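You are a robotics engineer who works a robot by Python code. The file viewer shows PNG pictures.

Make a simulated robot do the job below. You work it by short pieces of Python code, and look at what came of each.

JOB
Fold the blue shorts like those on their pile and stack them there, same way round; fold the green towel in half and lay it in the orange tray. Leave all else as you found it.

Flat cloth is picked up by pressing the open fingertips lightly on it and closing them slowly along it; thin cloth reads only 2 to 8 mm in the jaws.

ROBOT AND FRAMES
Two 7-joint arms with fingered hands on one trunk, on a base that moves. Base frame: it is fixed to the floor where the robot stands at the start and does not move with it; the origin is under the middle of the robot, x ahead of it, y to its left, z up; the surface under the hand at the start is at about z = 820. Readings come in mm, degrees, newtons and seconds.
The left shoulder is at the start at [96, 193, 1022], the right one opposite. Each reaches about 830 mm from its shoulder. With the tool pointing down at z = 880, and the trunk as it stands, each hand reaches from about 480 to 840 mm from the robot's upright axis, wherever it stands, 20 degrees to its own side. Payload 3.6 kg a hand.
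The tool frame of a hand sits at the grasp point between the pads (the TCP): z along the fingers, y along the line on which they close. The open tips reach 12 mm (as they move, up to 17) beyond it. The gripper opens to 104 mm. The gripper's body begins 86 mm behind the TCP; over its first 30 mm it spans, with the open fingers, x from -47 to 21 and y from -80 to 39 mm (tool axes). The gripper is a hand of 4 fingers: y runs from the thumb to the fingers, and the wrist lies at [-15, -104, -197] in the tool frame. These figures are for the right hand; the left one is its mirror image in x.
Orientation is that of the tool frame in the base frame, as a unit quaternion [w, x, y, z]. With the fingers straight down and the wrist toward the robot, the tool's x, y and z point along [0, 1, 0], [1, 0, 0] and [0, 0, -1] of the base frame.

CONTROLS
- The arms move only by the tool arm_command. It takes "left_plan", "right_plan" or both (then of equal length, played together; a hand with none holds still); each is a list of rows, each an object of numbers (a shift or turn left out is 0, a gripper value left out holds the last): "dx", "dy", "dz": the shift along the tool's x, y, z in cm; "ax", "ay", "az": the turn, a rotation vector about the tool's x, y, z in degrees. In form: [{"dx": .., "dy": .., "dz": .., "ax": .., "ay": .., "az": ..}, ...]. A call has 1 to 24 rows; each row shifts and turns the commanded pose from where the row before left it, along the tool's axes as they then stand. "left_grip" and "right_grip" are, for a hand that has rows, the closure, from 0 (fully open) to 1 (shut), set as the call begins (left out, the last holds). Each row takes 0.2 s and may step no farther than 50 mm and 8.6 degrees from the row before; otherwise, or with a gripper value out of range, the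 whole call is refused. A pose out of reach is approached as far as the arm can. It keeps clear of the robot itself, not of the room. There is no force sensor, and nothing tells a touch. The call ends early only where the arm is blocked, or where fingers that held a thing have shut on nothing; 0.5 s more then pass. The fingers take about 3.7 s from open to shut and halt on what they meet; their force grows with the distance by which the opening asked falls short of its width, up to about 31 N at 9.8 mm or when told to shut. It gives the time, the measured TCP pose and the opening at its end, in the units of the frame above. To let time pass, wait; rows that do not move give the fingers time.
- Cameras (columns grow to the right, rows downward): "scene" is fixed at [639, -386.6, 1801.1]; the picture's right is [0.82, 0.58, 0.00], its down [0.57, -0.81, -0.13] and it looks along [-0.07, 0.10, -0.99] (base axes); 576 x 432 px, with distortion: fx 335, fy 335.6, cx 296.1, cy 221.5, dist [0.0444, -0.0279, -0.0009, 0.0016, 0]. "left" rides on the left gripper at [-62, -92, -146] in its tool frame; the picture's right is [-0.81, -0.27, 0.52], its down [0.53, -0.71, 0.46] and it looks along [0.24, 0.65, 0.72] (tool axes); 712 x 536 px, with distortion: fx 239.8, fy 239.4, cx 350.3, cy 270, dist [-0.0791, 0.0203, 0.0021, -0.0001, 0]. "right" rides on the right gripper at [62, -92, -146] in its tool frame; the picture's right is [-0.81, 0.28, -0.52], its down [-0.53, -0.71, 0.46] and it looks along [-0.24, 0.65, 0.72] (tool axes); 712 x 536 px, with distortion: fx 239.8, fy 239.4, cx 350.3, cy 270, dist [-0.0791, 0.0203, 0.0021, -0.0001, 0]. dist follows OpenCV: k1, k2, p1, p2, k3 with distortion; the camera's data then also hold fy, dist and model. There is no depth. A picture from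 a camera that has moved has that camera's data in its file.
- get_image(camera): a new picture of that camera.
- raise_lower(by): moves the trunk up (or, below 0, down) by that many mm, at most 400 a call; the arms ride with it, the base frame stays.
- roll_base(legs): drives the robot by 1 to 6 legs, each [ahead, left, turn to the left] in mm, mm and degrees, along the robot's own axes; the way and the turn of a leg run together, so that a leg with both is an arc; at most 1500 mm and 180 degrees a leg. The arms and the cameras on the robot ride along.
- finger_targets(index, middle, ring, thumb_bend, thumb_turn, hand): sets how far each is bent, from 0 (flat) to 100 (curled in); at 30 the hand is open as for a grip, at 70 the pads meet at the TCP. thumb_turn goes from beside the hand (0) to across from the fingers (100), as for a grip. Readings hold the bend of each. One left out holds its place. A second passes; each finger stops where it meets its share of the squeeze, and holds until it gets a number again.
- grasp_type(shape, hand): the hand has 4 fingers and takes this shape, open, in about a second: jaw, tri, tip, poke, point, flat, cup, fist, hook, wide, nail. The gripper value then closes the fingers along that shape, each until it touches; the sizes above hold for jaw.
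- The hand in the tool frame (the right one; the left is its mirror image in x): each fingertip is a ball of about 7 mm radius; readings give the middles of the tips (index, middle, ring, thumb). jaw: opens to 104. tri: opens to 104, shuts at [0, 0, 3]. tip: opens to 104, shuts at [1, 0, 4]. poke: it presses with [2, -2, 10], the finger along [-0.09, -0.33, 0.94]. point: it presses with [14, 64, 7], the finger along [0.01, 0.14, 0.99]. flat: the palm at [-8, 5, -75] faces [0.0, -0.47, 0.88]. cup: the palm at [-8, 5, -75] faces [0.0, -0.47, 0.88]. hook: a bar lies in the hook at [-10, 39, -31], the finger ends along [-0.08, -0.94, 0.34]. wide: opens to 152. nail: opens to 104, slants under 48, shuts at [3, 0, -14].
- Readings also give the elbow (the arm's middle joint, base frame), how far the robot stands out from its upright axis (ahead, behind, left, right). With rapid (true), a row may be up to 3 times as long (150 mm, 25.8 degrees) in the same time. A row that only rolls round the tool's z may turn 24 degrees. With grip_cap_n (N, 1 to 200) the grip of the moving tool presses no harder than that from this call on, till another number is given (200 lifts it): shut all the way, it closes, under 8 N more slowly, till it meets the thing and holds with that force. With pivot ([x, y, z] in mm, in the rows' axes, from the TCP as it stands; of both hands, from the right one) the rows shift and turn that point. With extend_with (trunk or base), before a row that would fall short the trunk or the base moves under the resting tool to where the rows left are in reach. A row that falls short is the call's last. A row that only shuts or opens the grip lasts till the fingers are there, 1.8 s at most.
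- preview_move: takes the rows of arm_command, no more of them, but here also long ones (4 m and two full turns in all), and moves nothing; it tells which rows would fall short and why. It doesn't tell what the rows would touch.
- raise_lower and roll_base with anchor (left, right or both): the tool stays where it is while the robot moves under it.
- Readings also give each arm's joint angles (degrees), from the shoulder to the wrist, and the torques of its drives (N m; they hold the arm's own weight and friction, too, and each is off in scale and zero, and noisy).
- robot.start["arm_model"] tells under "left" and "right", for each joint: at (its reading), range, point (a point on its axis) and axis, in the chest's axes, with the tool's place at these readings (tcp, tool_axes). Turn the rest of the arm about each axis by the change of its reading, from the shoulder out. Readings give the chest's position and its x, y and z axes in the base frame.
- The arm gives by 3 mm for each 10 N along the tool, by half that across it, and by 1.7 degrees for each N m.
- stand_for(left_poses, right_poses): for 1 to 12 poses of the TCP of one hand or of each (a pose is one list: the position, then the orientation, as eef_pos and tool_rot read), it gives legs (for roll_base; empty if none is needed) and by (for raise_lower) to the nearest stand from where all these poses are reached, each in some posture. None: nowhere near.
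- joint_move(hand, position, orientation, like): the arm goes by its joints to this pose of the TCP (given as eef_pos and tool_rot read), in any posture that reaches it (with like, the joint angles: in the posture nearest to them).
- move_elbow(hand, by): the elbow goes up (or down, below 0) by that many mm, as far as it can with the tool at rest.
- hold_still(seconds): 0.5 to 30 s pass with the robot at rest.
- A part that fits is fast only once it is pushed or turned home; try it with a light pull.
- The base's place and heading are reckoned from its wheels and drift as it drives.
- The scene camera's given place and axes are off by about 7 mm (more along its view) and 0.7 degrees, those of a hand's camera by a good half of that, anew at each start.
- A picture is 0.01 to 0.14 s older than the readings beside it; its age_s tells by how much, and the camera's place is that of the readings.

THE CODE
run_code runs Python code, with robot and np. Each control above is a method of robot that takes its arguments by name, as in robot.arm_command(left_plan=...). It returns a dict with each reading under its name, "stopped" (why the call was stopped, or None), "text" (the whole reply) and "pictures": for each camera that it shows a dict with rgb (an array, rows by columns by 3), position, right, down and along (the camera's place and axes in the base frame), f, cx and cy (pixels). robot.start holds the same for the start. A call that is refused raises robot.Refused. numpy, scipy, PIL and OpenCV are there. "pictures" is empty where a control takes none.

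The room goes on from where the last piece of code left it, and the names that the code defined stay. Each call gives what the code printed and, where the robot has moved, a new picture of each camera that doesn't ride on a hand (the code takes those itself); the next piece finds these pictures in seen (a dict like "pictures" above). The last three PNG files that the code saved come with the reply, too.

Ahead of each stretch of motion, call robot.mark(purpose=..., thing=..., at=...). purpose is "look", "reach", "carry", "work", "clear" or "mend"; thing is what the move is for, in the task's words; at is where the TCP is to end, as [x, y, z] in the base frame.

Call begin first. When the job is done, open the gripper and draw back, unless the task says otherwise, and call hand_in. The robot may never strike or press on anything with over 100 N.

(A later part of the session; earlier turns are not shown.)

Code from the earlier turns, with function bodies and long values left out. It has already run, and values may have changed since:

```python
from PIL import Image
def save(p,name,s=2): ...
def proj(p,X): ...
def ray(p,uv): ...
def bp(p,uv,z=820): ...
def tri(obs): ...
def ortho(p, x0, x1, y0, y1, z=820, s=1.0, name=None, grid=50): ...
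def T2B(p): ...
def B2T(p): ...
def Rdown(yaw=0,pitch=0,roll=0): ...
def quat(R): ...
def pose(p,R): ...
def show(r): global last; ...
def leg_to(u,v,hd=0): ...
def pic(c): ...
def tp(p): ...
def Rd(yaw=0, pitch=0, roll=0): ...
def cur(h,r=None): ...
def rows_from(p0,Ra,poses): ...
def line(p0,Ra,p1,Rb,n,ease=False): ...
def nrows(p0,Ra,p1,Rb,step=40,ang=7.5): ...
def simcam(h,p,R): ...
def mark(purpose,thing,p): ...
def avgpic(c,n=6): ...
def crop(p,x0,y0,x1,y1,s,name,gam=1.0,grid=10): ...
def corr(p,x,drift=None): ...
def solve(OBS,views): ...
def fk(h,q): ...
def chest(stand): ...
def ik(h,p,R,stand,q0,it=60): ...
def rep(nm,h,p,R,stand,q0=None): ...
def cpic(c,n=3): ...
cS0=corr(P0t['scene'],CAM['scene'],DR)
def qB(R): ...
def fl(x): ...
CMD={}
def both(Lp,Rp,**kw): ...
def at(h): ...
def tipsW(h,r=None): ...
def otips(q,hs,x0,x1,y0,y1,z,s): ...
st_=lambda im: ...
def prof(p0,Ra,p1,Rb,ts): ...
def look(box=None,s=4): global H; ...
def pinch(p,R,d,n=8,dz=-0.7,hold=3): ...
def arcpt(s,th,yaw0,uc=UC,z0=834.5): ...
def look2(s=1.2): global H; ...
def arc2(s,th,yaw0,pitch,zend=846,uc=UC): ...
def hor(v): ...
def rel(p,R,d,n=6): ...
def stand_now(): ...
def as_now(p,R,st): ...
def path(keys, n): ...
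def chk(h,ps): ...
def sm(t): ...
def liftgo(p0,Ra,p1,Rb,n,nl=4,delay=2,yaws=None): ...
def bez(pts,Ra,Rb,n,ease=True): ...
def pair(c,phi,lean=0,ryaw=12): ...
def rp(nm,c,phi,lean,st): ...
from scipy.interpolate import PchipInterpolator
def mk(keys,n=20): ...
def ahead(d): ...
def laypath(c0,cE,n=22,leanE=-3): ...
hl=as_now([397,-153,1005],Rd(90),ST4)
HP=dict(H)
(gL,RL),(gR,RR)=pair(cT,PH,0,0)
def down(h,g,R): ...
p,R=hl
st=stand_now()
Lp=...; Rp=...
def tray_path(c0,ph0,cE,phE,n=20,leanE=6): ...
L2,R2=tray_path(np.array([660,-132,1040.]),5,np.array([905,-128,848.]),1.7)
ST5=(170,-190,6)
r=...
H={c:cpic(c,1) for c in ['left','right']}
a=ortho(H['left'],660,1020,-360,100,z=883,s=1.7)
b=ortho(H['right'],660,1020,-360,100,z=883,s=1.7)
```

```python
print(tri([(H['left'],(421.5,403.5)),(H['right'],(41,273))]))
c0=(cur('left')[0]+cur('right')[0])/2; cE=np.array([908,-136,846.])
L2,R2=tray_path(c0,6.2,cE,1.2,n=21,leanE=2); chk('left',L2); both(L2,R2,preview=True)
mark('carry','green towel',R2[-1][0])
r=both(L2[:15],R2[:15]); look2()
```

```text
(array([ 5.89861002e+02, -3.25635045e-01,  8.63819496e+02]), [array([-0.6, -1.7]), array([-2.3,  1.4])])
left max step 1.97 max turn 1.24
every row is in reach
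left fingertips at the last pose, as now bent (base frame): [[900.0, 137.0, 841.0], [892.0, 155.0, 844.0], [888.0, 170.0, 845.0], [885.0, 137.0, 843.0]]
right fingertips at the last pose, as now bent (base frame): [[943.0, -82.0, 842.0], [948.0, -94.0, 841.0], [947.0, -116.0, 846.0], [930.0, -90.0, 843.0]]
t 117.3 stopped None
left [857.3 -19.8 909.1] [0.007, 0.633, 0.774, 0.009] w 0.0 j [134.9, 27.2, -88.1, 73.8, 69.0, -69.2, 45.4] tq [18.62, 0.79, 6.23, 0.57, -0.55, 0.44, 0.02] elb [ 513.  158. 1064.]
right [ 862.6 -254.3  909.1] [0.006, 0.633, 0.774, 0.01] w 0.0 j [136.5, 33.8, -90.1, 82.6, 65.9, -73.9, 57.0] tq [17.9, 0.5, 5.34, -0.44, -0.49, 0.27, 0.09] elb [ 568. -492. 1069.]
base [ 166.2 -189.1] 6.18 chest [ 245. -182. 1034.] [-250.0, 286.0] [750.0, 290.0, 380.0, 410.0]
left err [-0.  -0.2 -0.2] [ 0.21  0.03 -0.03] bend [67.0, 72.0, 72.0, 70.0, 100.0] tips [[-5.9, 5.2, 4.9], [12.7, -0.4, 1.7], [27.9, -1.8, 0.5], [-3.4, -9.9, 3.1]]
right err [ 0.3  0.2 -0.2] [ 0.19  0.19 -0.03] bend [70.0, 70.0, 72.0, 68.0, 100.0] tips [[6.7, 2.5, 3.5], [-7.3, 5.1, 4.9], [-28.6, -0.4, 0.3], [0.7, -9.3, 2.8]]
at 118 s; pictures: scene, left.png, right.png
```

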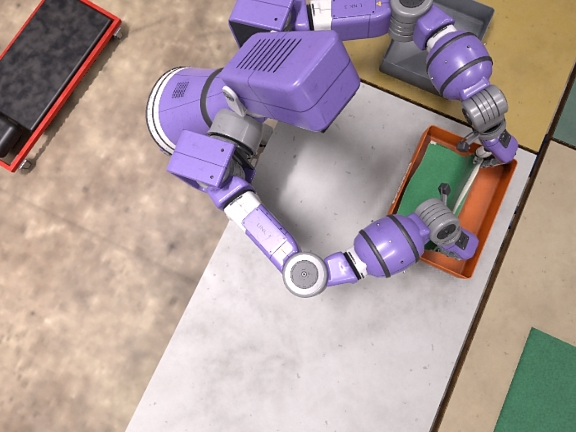

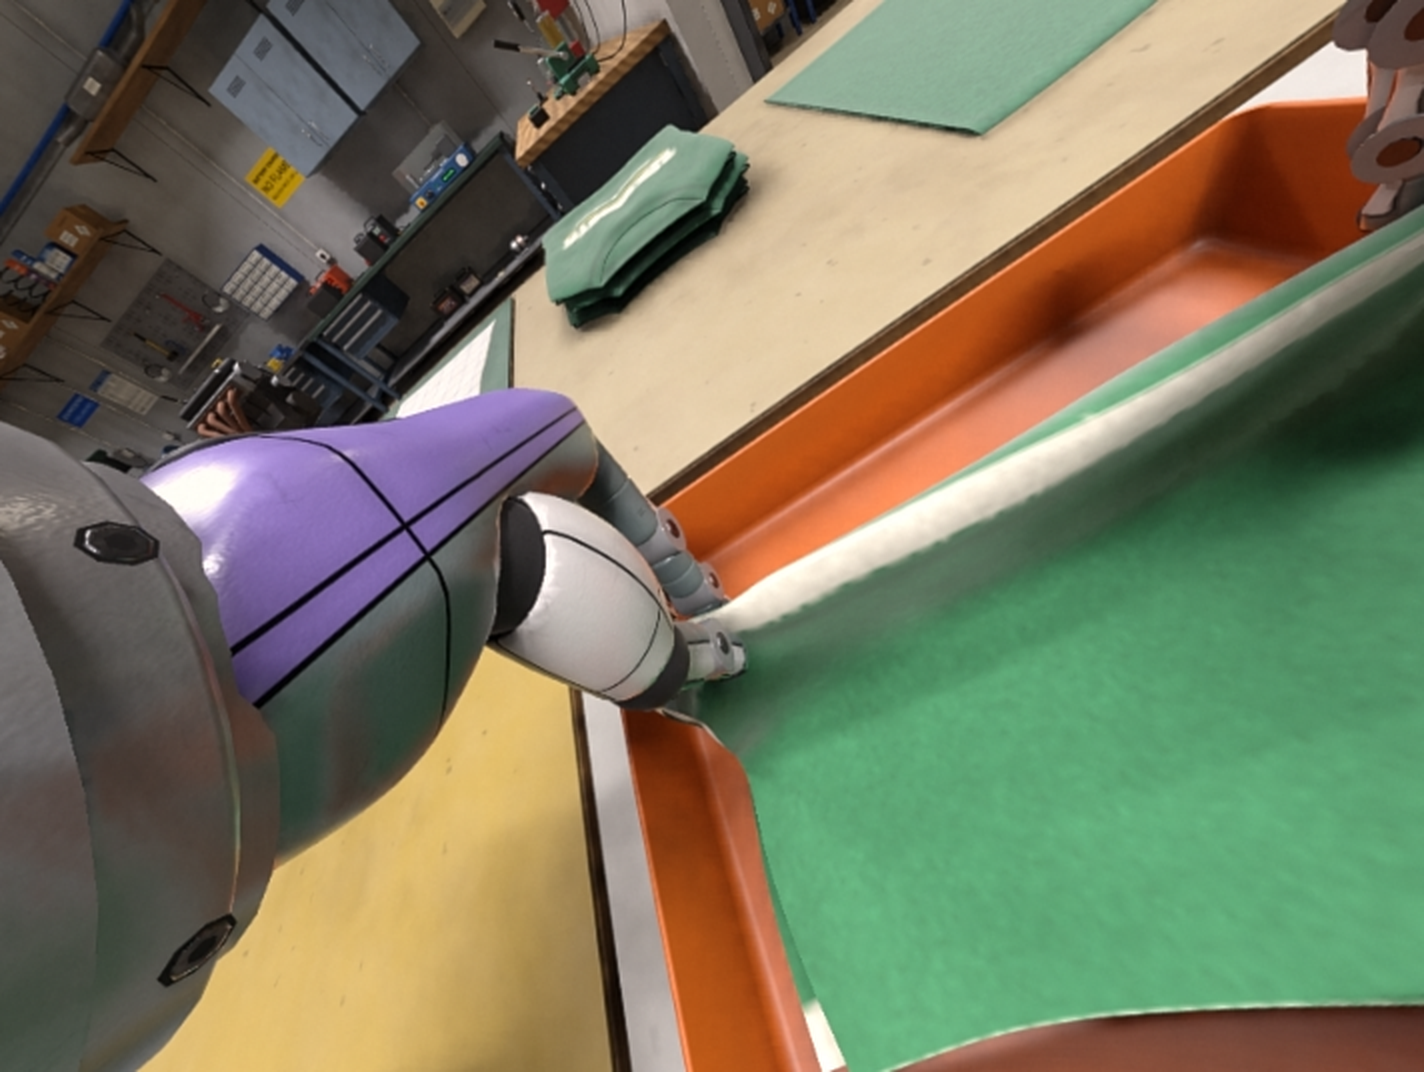

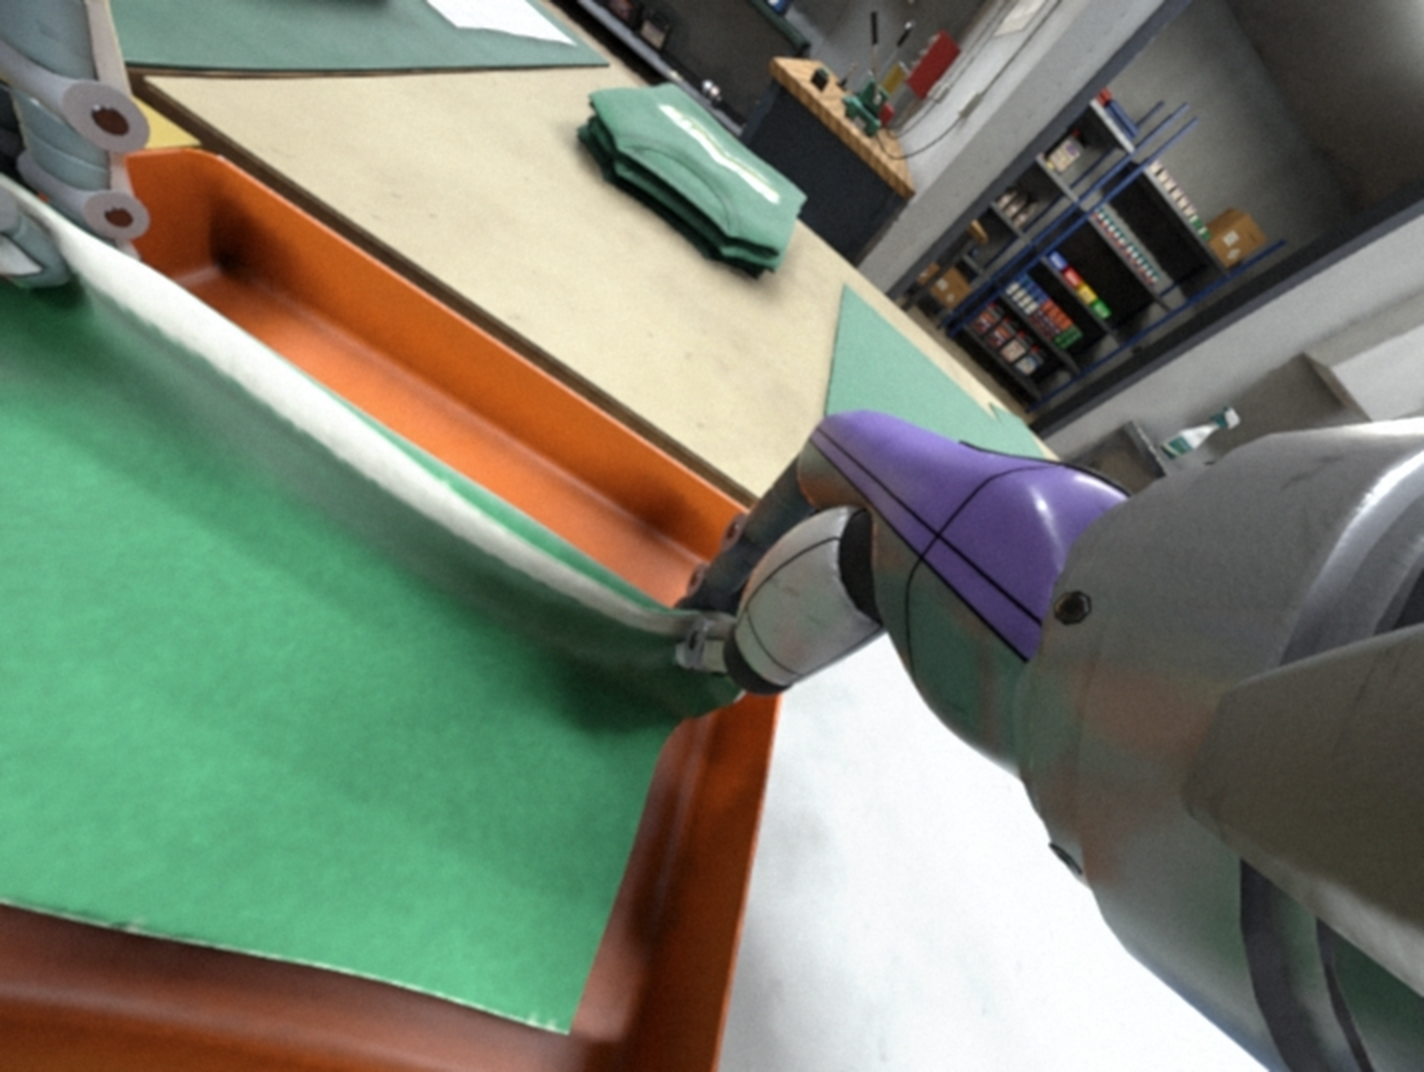

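```python
a=ortho(H['left'],680,1000,-340,80,z=831,s=1.9);b=ortho(H['right'],680,1000,-340,80,z=831,s=1.9)
Image.fromarray(np.hstack([a,b])).save('c1.png')
```

```text
at 118 s; pictures: c1.png
```

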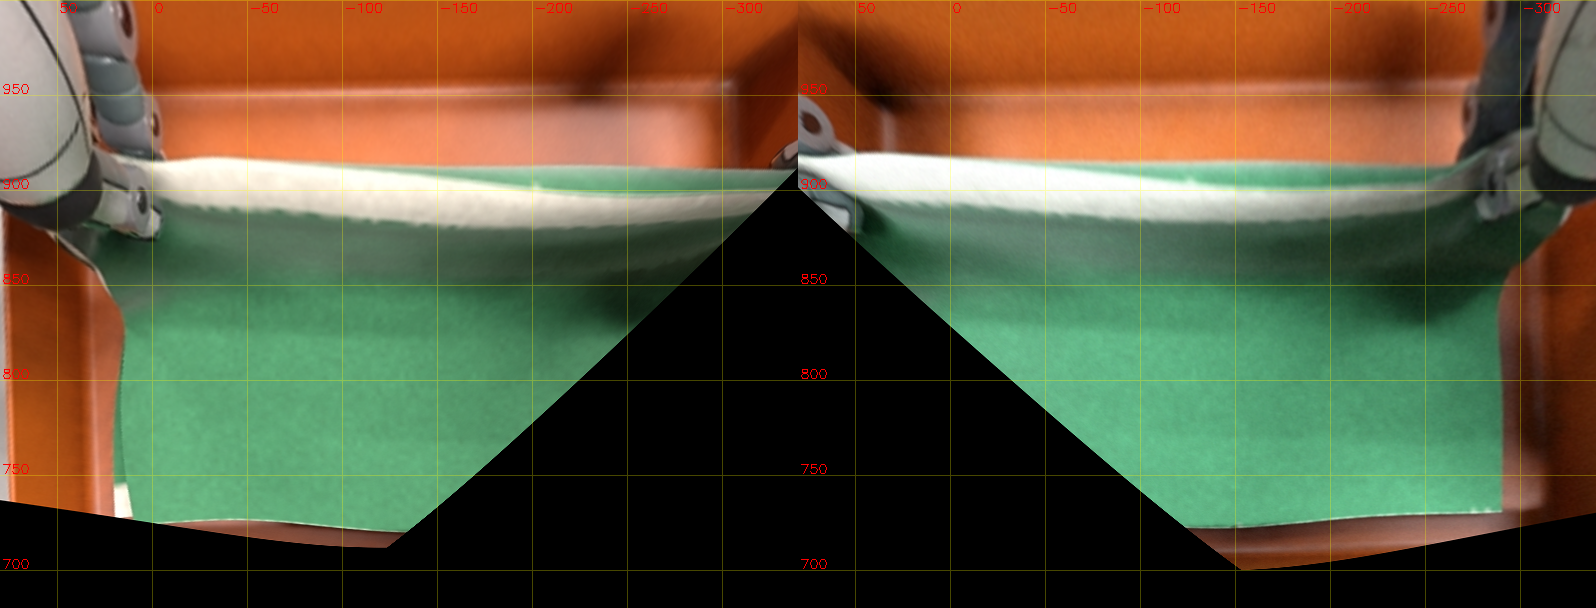

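```python
r=both(L2[15:],R2[15:]); look2()
```

```text
t 119.3 stopped None
left [905.3 -18.8 846.9] [0.009, 0.633, 0.774, 0.013] w 0.0 j [128.6, 19.2, -89.9, 56.8, 67.9, -59.7, 38.6] tq [18.82, 0.35, 4.66, 0.58, -0.34, 0.55, -0.02] elb [ 533.  118. 1033.]
right [ 910.5 -253.2  846. ] [0.011, 0.633, 0.774, 0.013] w 0.0 j [129.1, 28.0, -91.0, 68.6, 62.0, -64.7, 52.3] tq [18.86, 0.75, 4.92, -0.02, -0.44, 0.25, 0.09] elb [ 582. -460. 1034.]
base [ 166.2 -189.1] 6.18 chest [ 244. -182. 1035.] [-250.0, 286.0] [800.0, 290.0, 330.0, 380.0]
left err [-0.2 -0.2  0.9] [ 0.19  0.15 -0.03] bend [67.0, 72.0, 72.0, 70.0, 100.0] tips [[-5.9, 5.2, 4.9], [12.7, -0.4, 1.7], [27.9, -1.8, 0.5], [-3.4, -9.9, 3.1]]
right err [0.1 0.3 0. ] [ 0.05 -0.03 -0.03] bend [70.0, 70.0, 72.0, 68.0, 100.0] tips [[6.7, 2.5, 3.5], [-7.3, 5.1, 4.9], [-28.6, -0.4, 0.3], [0.7, -9.3, 2.8]]
at 119 s; pictures: scene, left.png, right.png
```

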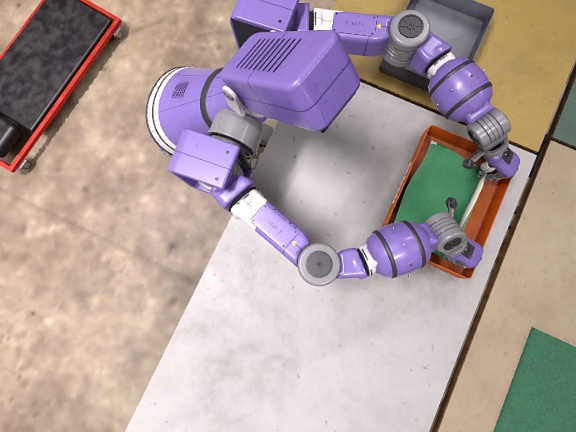

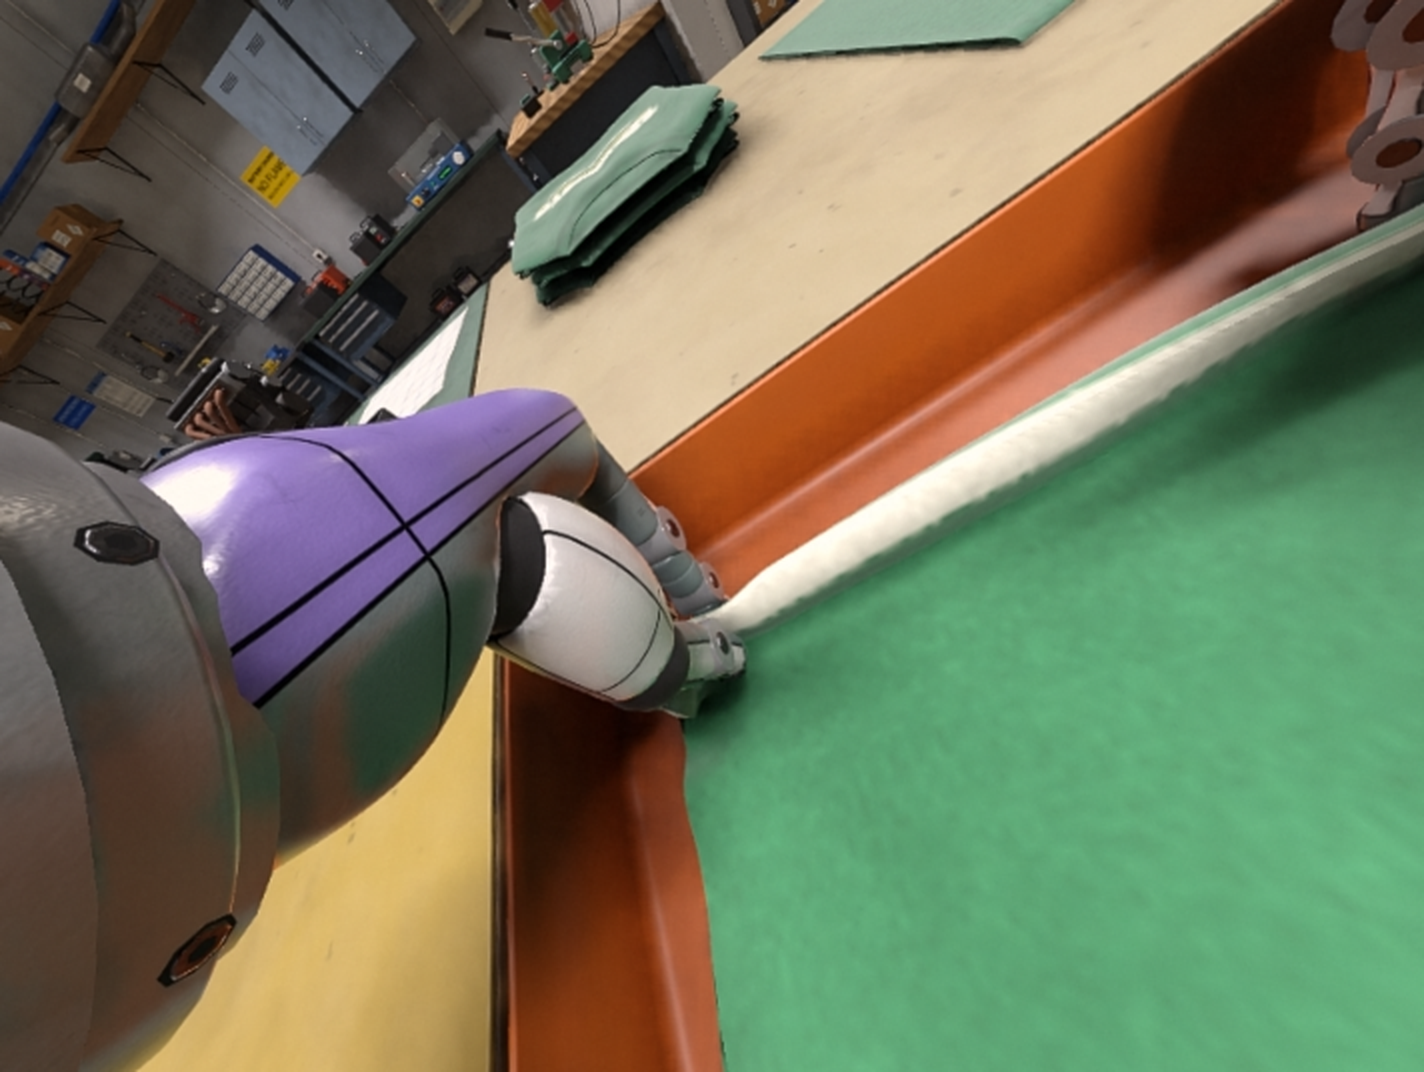

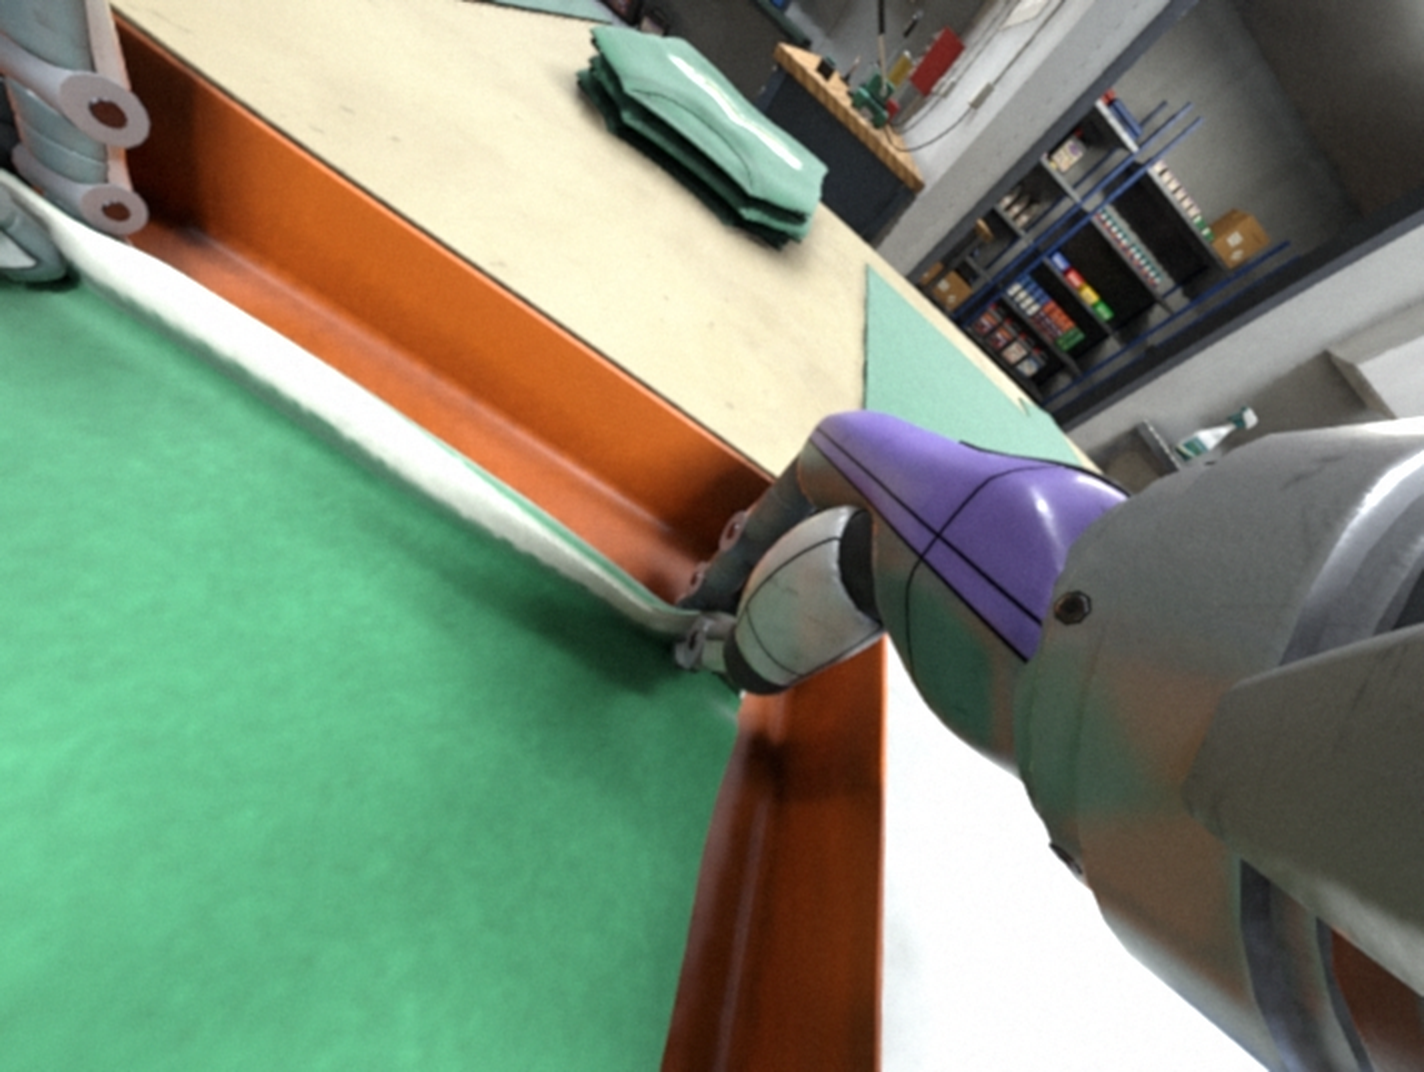

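```python
prs=[pair(cE+np.array([1.1*i,0,0.5*i+0.12*i*i]),1.2,2+0.8*i,0) for i in range(1,7)]
c2=cE+[6.6,0,7.3]
prs+=[pair(c2+np.array(d),1.2,7,0) for d in [[2,0,9],[3,0,24],[2,0,44],[-3,0,66]]]
Lp=[a for a,b in prs];Rp=[b for a,b in prs]
mark('clear','green towel',Rp[-1][0])
r=both(Lp,Rp,left_grip=0.72,right_grip=0.72); look2()
```

```text
t 121.8 stopped None
left [908.3 -17.8 919.9] [0.038, 0.631, 0.773, 0.049] w 30.7 j [134.5, 21.3, -88.7, 61.1, 67.1, -61.7, 40.5] tq [18.75, 0.02, 5.12, 0.29, -0.31, 0.68, 0.06] elb [ 527.  129. 1065.]
right [ 913.9 -253.5  920.5] [0.039, 0.632, 0.772, 0.047] w 30.4 j [135.4, 29.1, -89.8, 71.3, 62.1, -67.5, 52.5] tq [18.35, -0.31, 5.07, -0.7, -0.41, 0.4, -0.01] elb [ 576. -467. 1067.]
base [ 166.1 -189.1] 6.18 chest [ 244. -182. 1035.] [-250.0, 286.0] [810.0, 290.0, 350.0, 380.0]
left err [-0.8  0.7  0.6] [-0.11  0.19 -0.12] bend [59.0, 59.0, 59.0, 58.0, 100.0] tips [[-6.3, 22.1, 3.7], [10.6, 22.2, 4.3], [27.7, 22.1, 0.2], [0.4, -22.8, 3.6]]
right err [-0.1 -0.   1.2] [-0.01 -0.05  0.02] bend [59.0, 59.0, 59.0, 59.0, 100.0] tips [[5.6, 22.0, 3.9], [-10.5, 22.2, 3.9], [-26.1, 22.2, 0.2], [0.9, -23.4, 2.9]]
at 122 s; pictures: scene, left.png, right.png
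```

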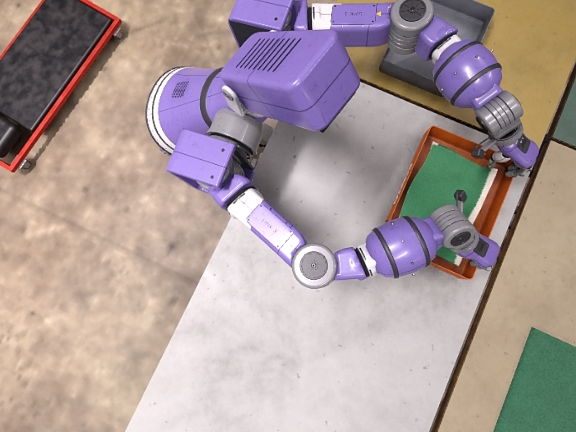

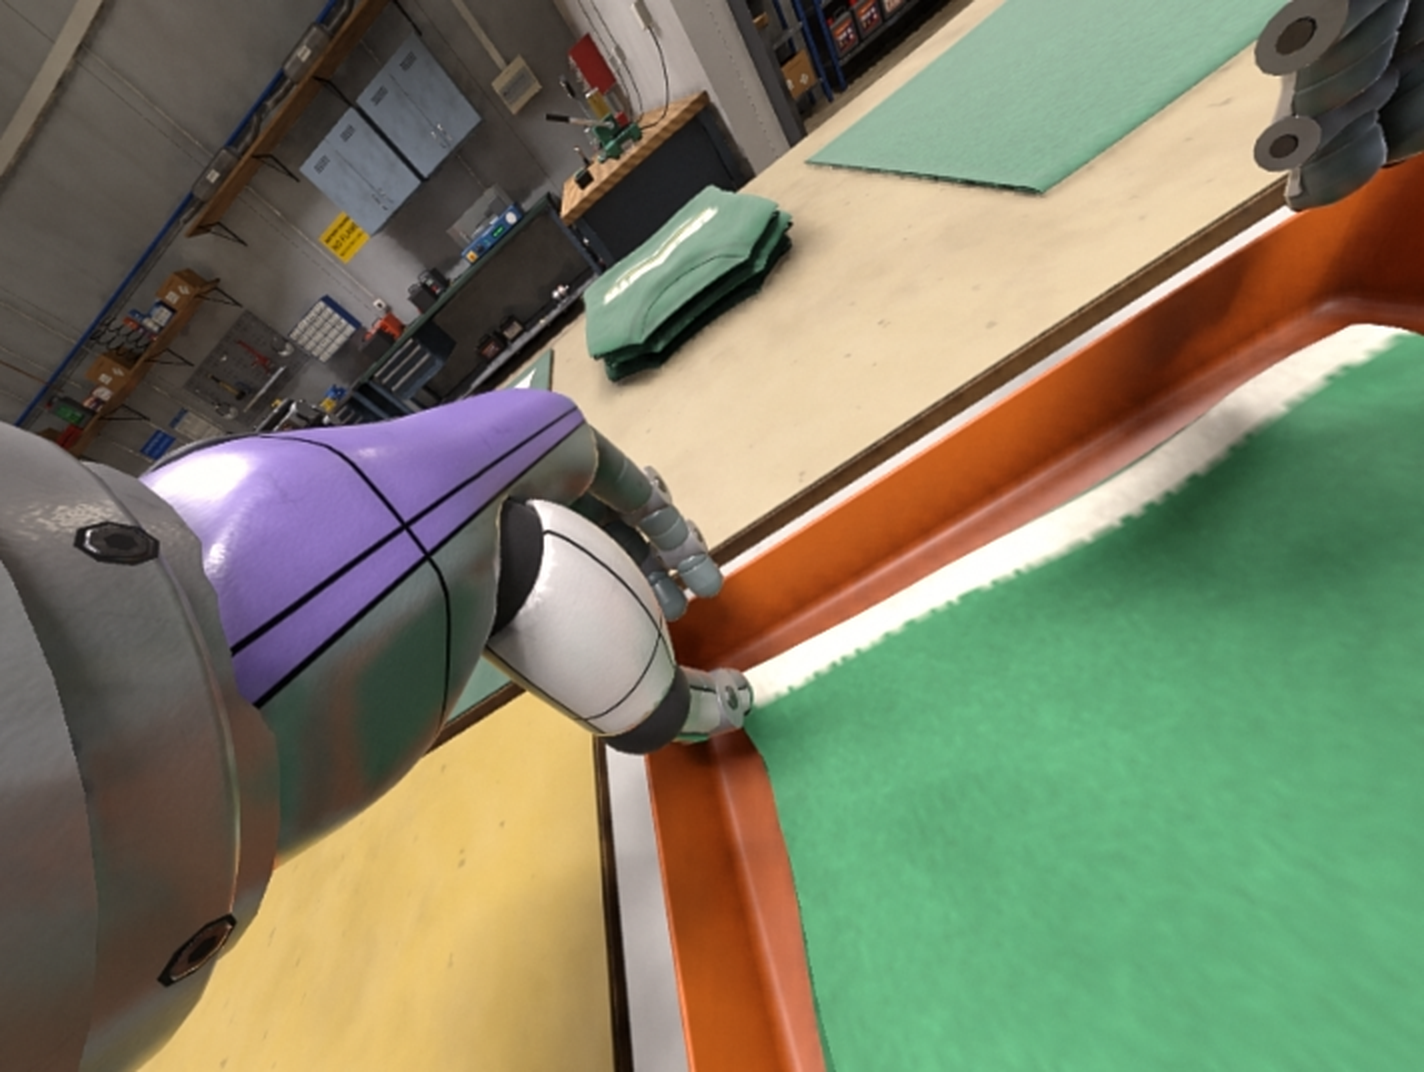

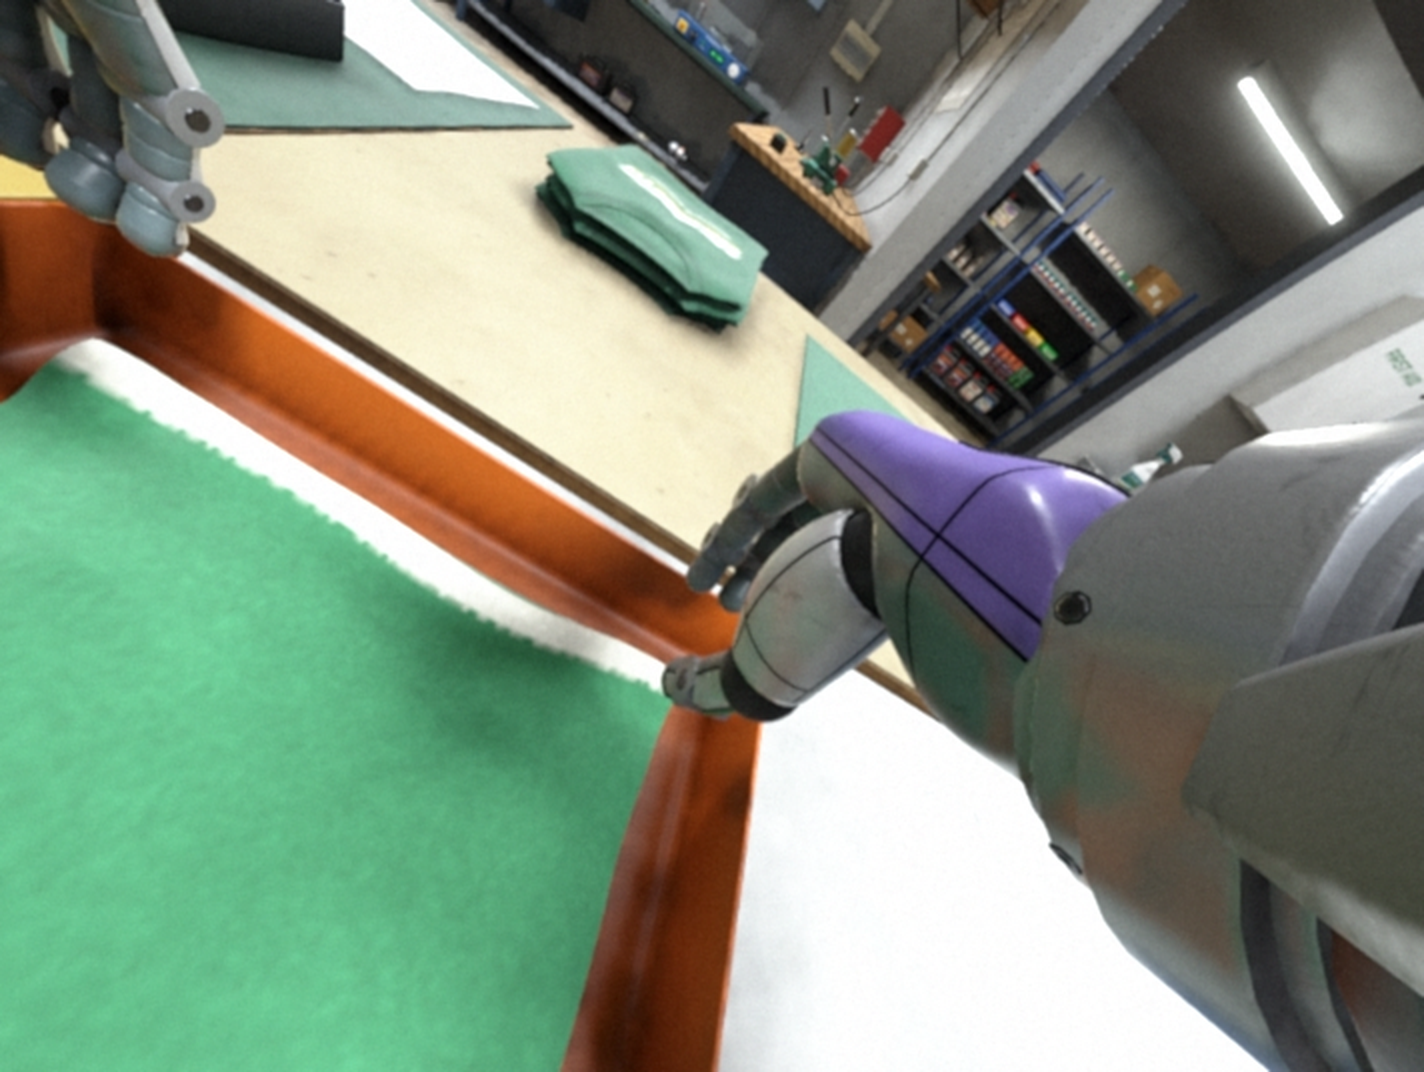

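```python
eL=np.array([650,30,1015.]); eR=np.array([680,-305,1015.])
Lp=liftgo(*at('left'),eL,Rd(4),12,nl=7,delay=0); Rp=liftgo(*at('right'),eR,Rd(4),12,nl=7,delay=0); chk('left',Lp); chk('right',Rp); both(Lp,Rp,preview=True)
mark('clear','green towel',eR)
r=both(Lp,Rp,left_grip=0,right_grip=0); look2()
SC=cpic('scene',4)
a=ortho(SC,660,1040,-380,100,z=830,s=1.6); b=ortho(cS0,660,1040,-380,100,z=830,s=1.6)
c=ortho(H['left'],660,1040,-380,100,z=832,s=1.6); d=ortho(H['right'],660,1040,-380,100,z=832,s=1.6)
Image.fromarray(np.vstack([np.hstack([a,b]),np.hstack([c,d])])).save('c1.png')
```

```text
left max step 3.1 max turn 1.16
right max step 2.89 max turn 1.16
every row is in reach
left fingertips at the last pose, as now bent (base frame): [[657.0, 144.0, 1011.0], [653.0, 161.0, 1011.0], [649.0, 177.0, 1015.0], [612.0, 139.0, 1012.0]]
right fingertips at the last pose, as now bent (base frame): [[743.0, -168.0, 1011.0], [747.0, -185.0, 1011.0], [751.0, -200.0, 1015.0], [701.0, -185.0, 1012.0]]
t 124.6 stopped None
left [ 649.2   30.1 1015.3] [0.0, 0.616, 0.787, 0.002] w 102.0 j [151.1, 54.5, -81.0, 118.2, 83.4, -90.9, 60.9] tq [11.55, -2.41, 5.24, -1.63, -0.47, 0.39, 0.09] elb [ 398.  267. 1111.]
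right [ 679.6 -305.8 1015. ] [0.003, 0.614, 0.789, 0.002] w 98.0 j [151.3, 54.2, -80.6, 119.8, 82.4, -94.1, 66.5] tq [12.03, -1.74, 4.62, -2.45, -0.4, 0.17, -0.02] elb [ 491. -586. 1113.]
base [ 166.2 -189.1] 6.18 chest [ 244. -182. 1035.] [-250.0, 286.0] [580.0, 290.0, 500.0, 490.0]
left err [-0.8  0.1  0.3] [-0.18  0.14  0.32] bend [30.0, 30.0, 30.0, 32.0, 97.0] tips [[-6.3, 58.8, 3.2], [11.1, 59.4, 5.3], [28.0, 59.3, 0.7], [-0.4, -58.8, 1.7]]
right err [-0.4 -0.8  0. ] [-0.39 -0.13 -0.  ] bend [30.0, 30.0, 30.0, 34.0, 98.0] tips [[6.1, 58.3, 2.7], [-10.7, 59.6, 3.2], [-27.1, 58.3, 1.3], [-0.3, -58.9, 0.7]]
at 127 s; pictures: scene, left.png, right.png, c1.png
```

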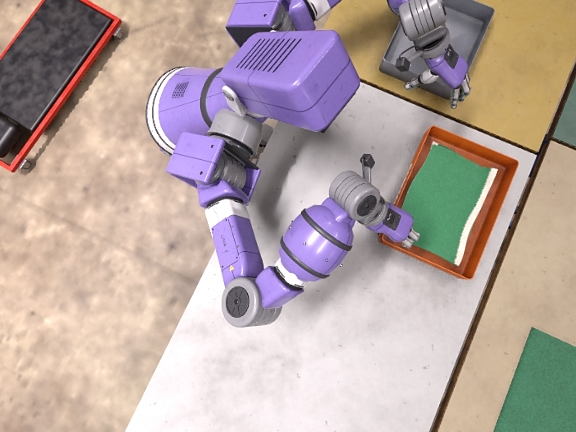

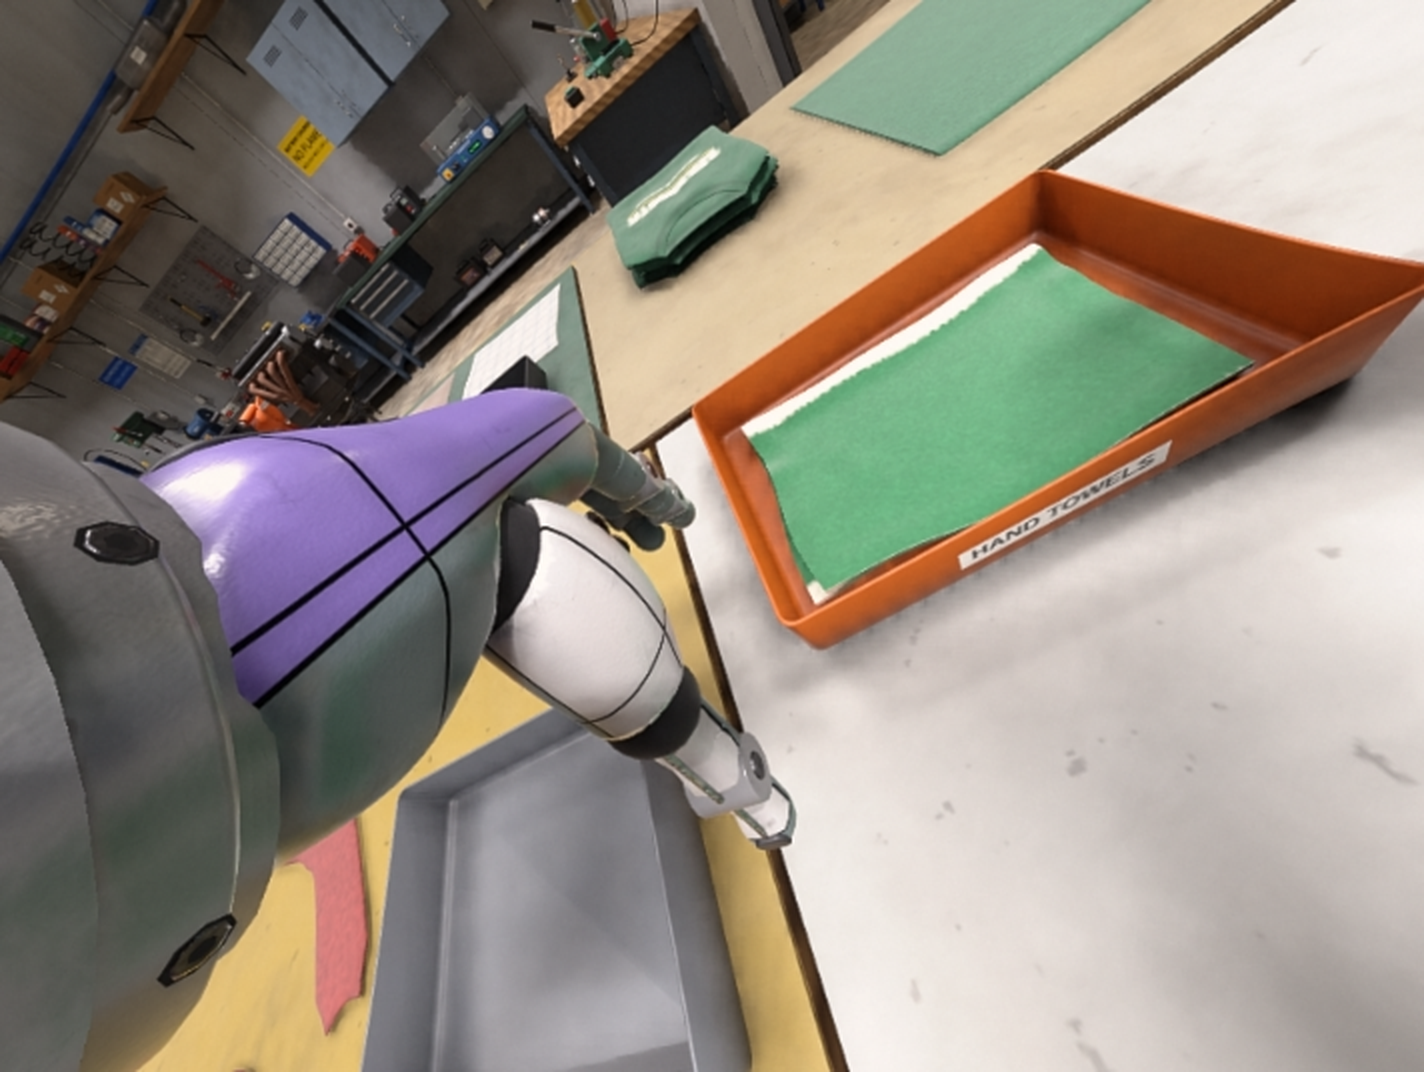

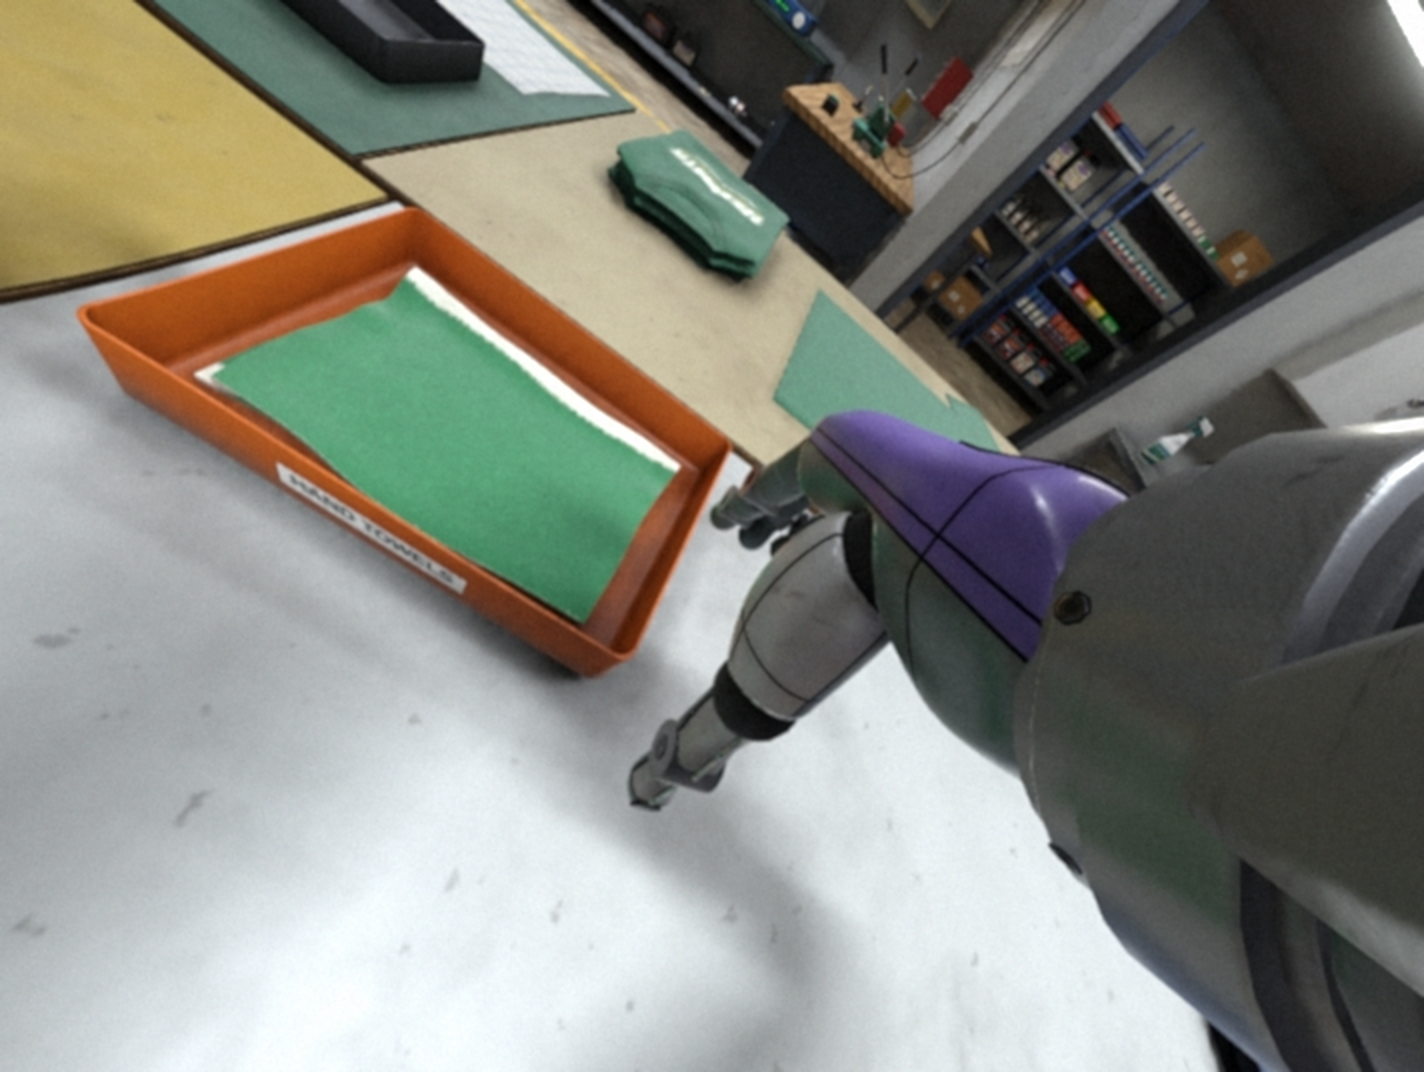

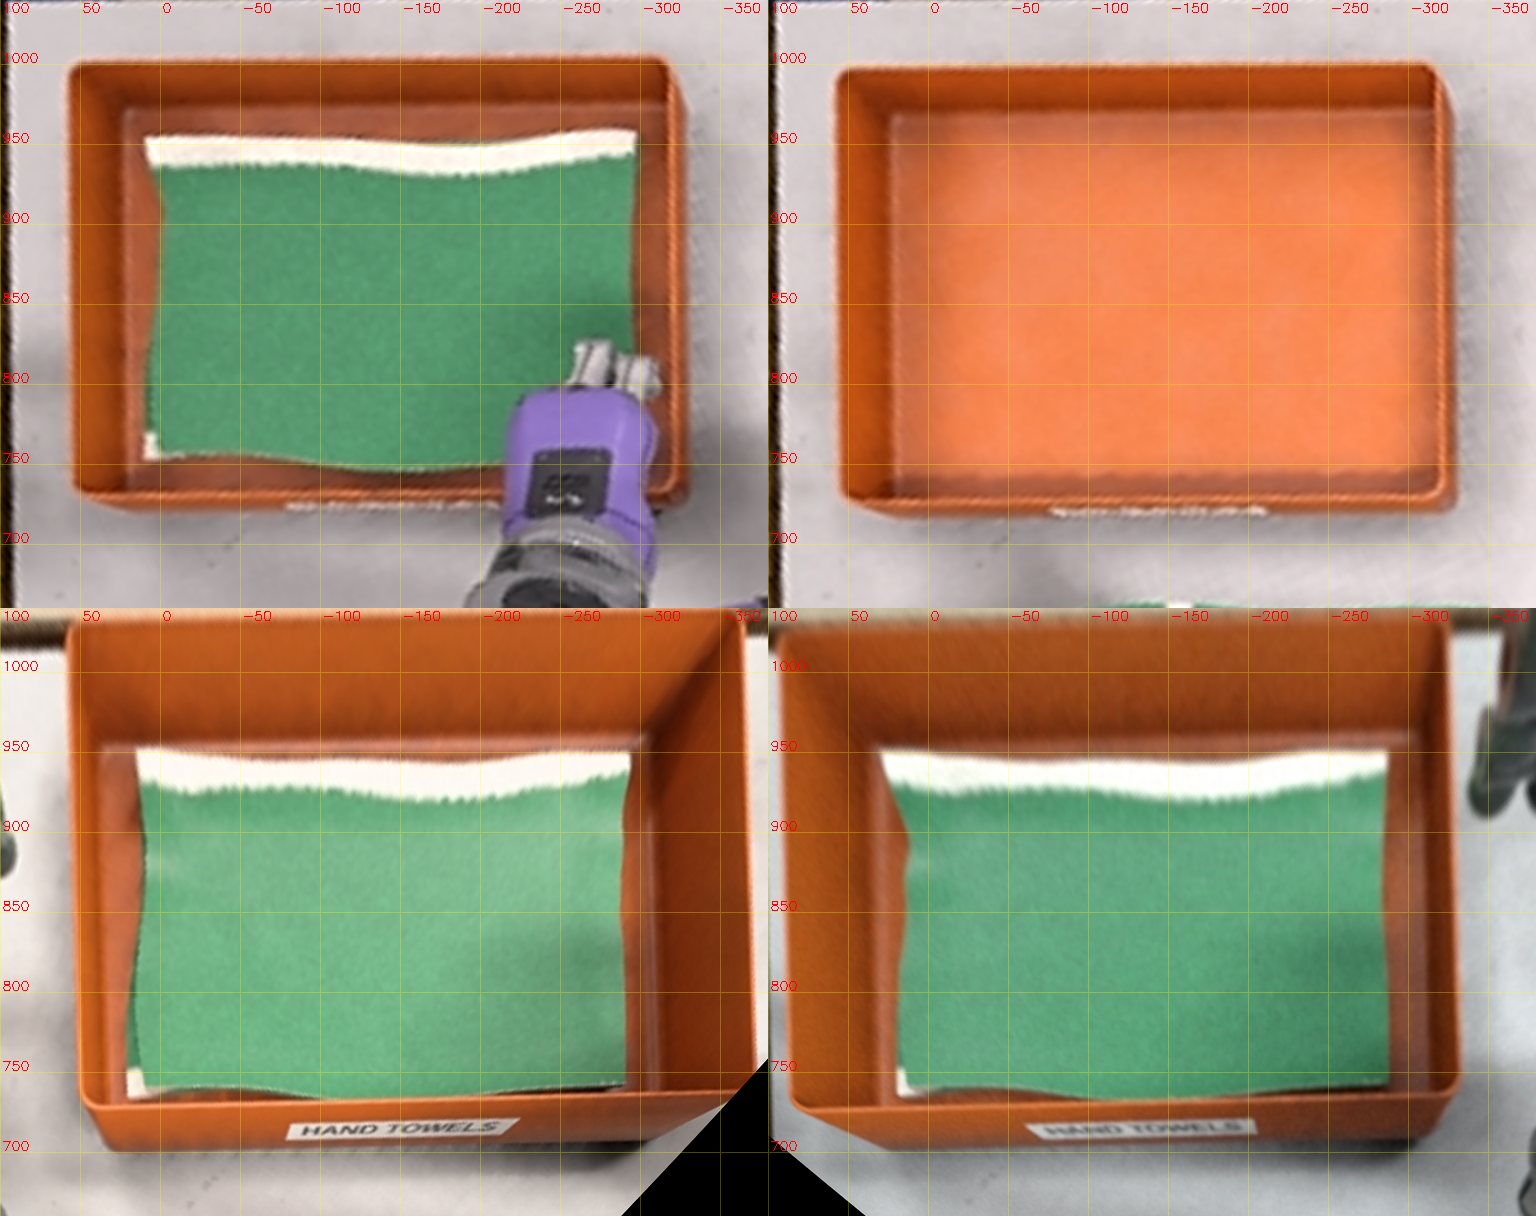

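Request:
hand_in()

```text
Handed in.
```

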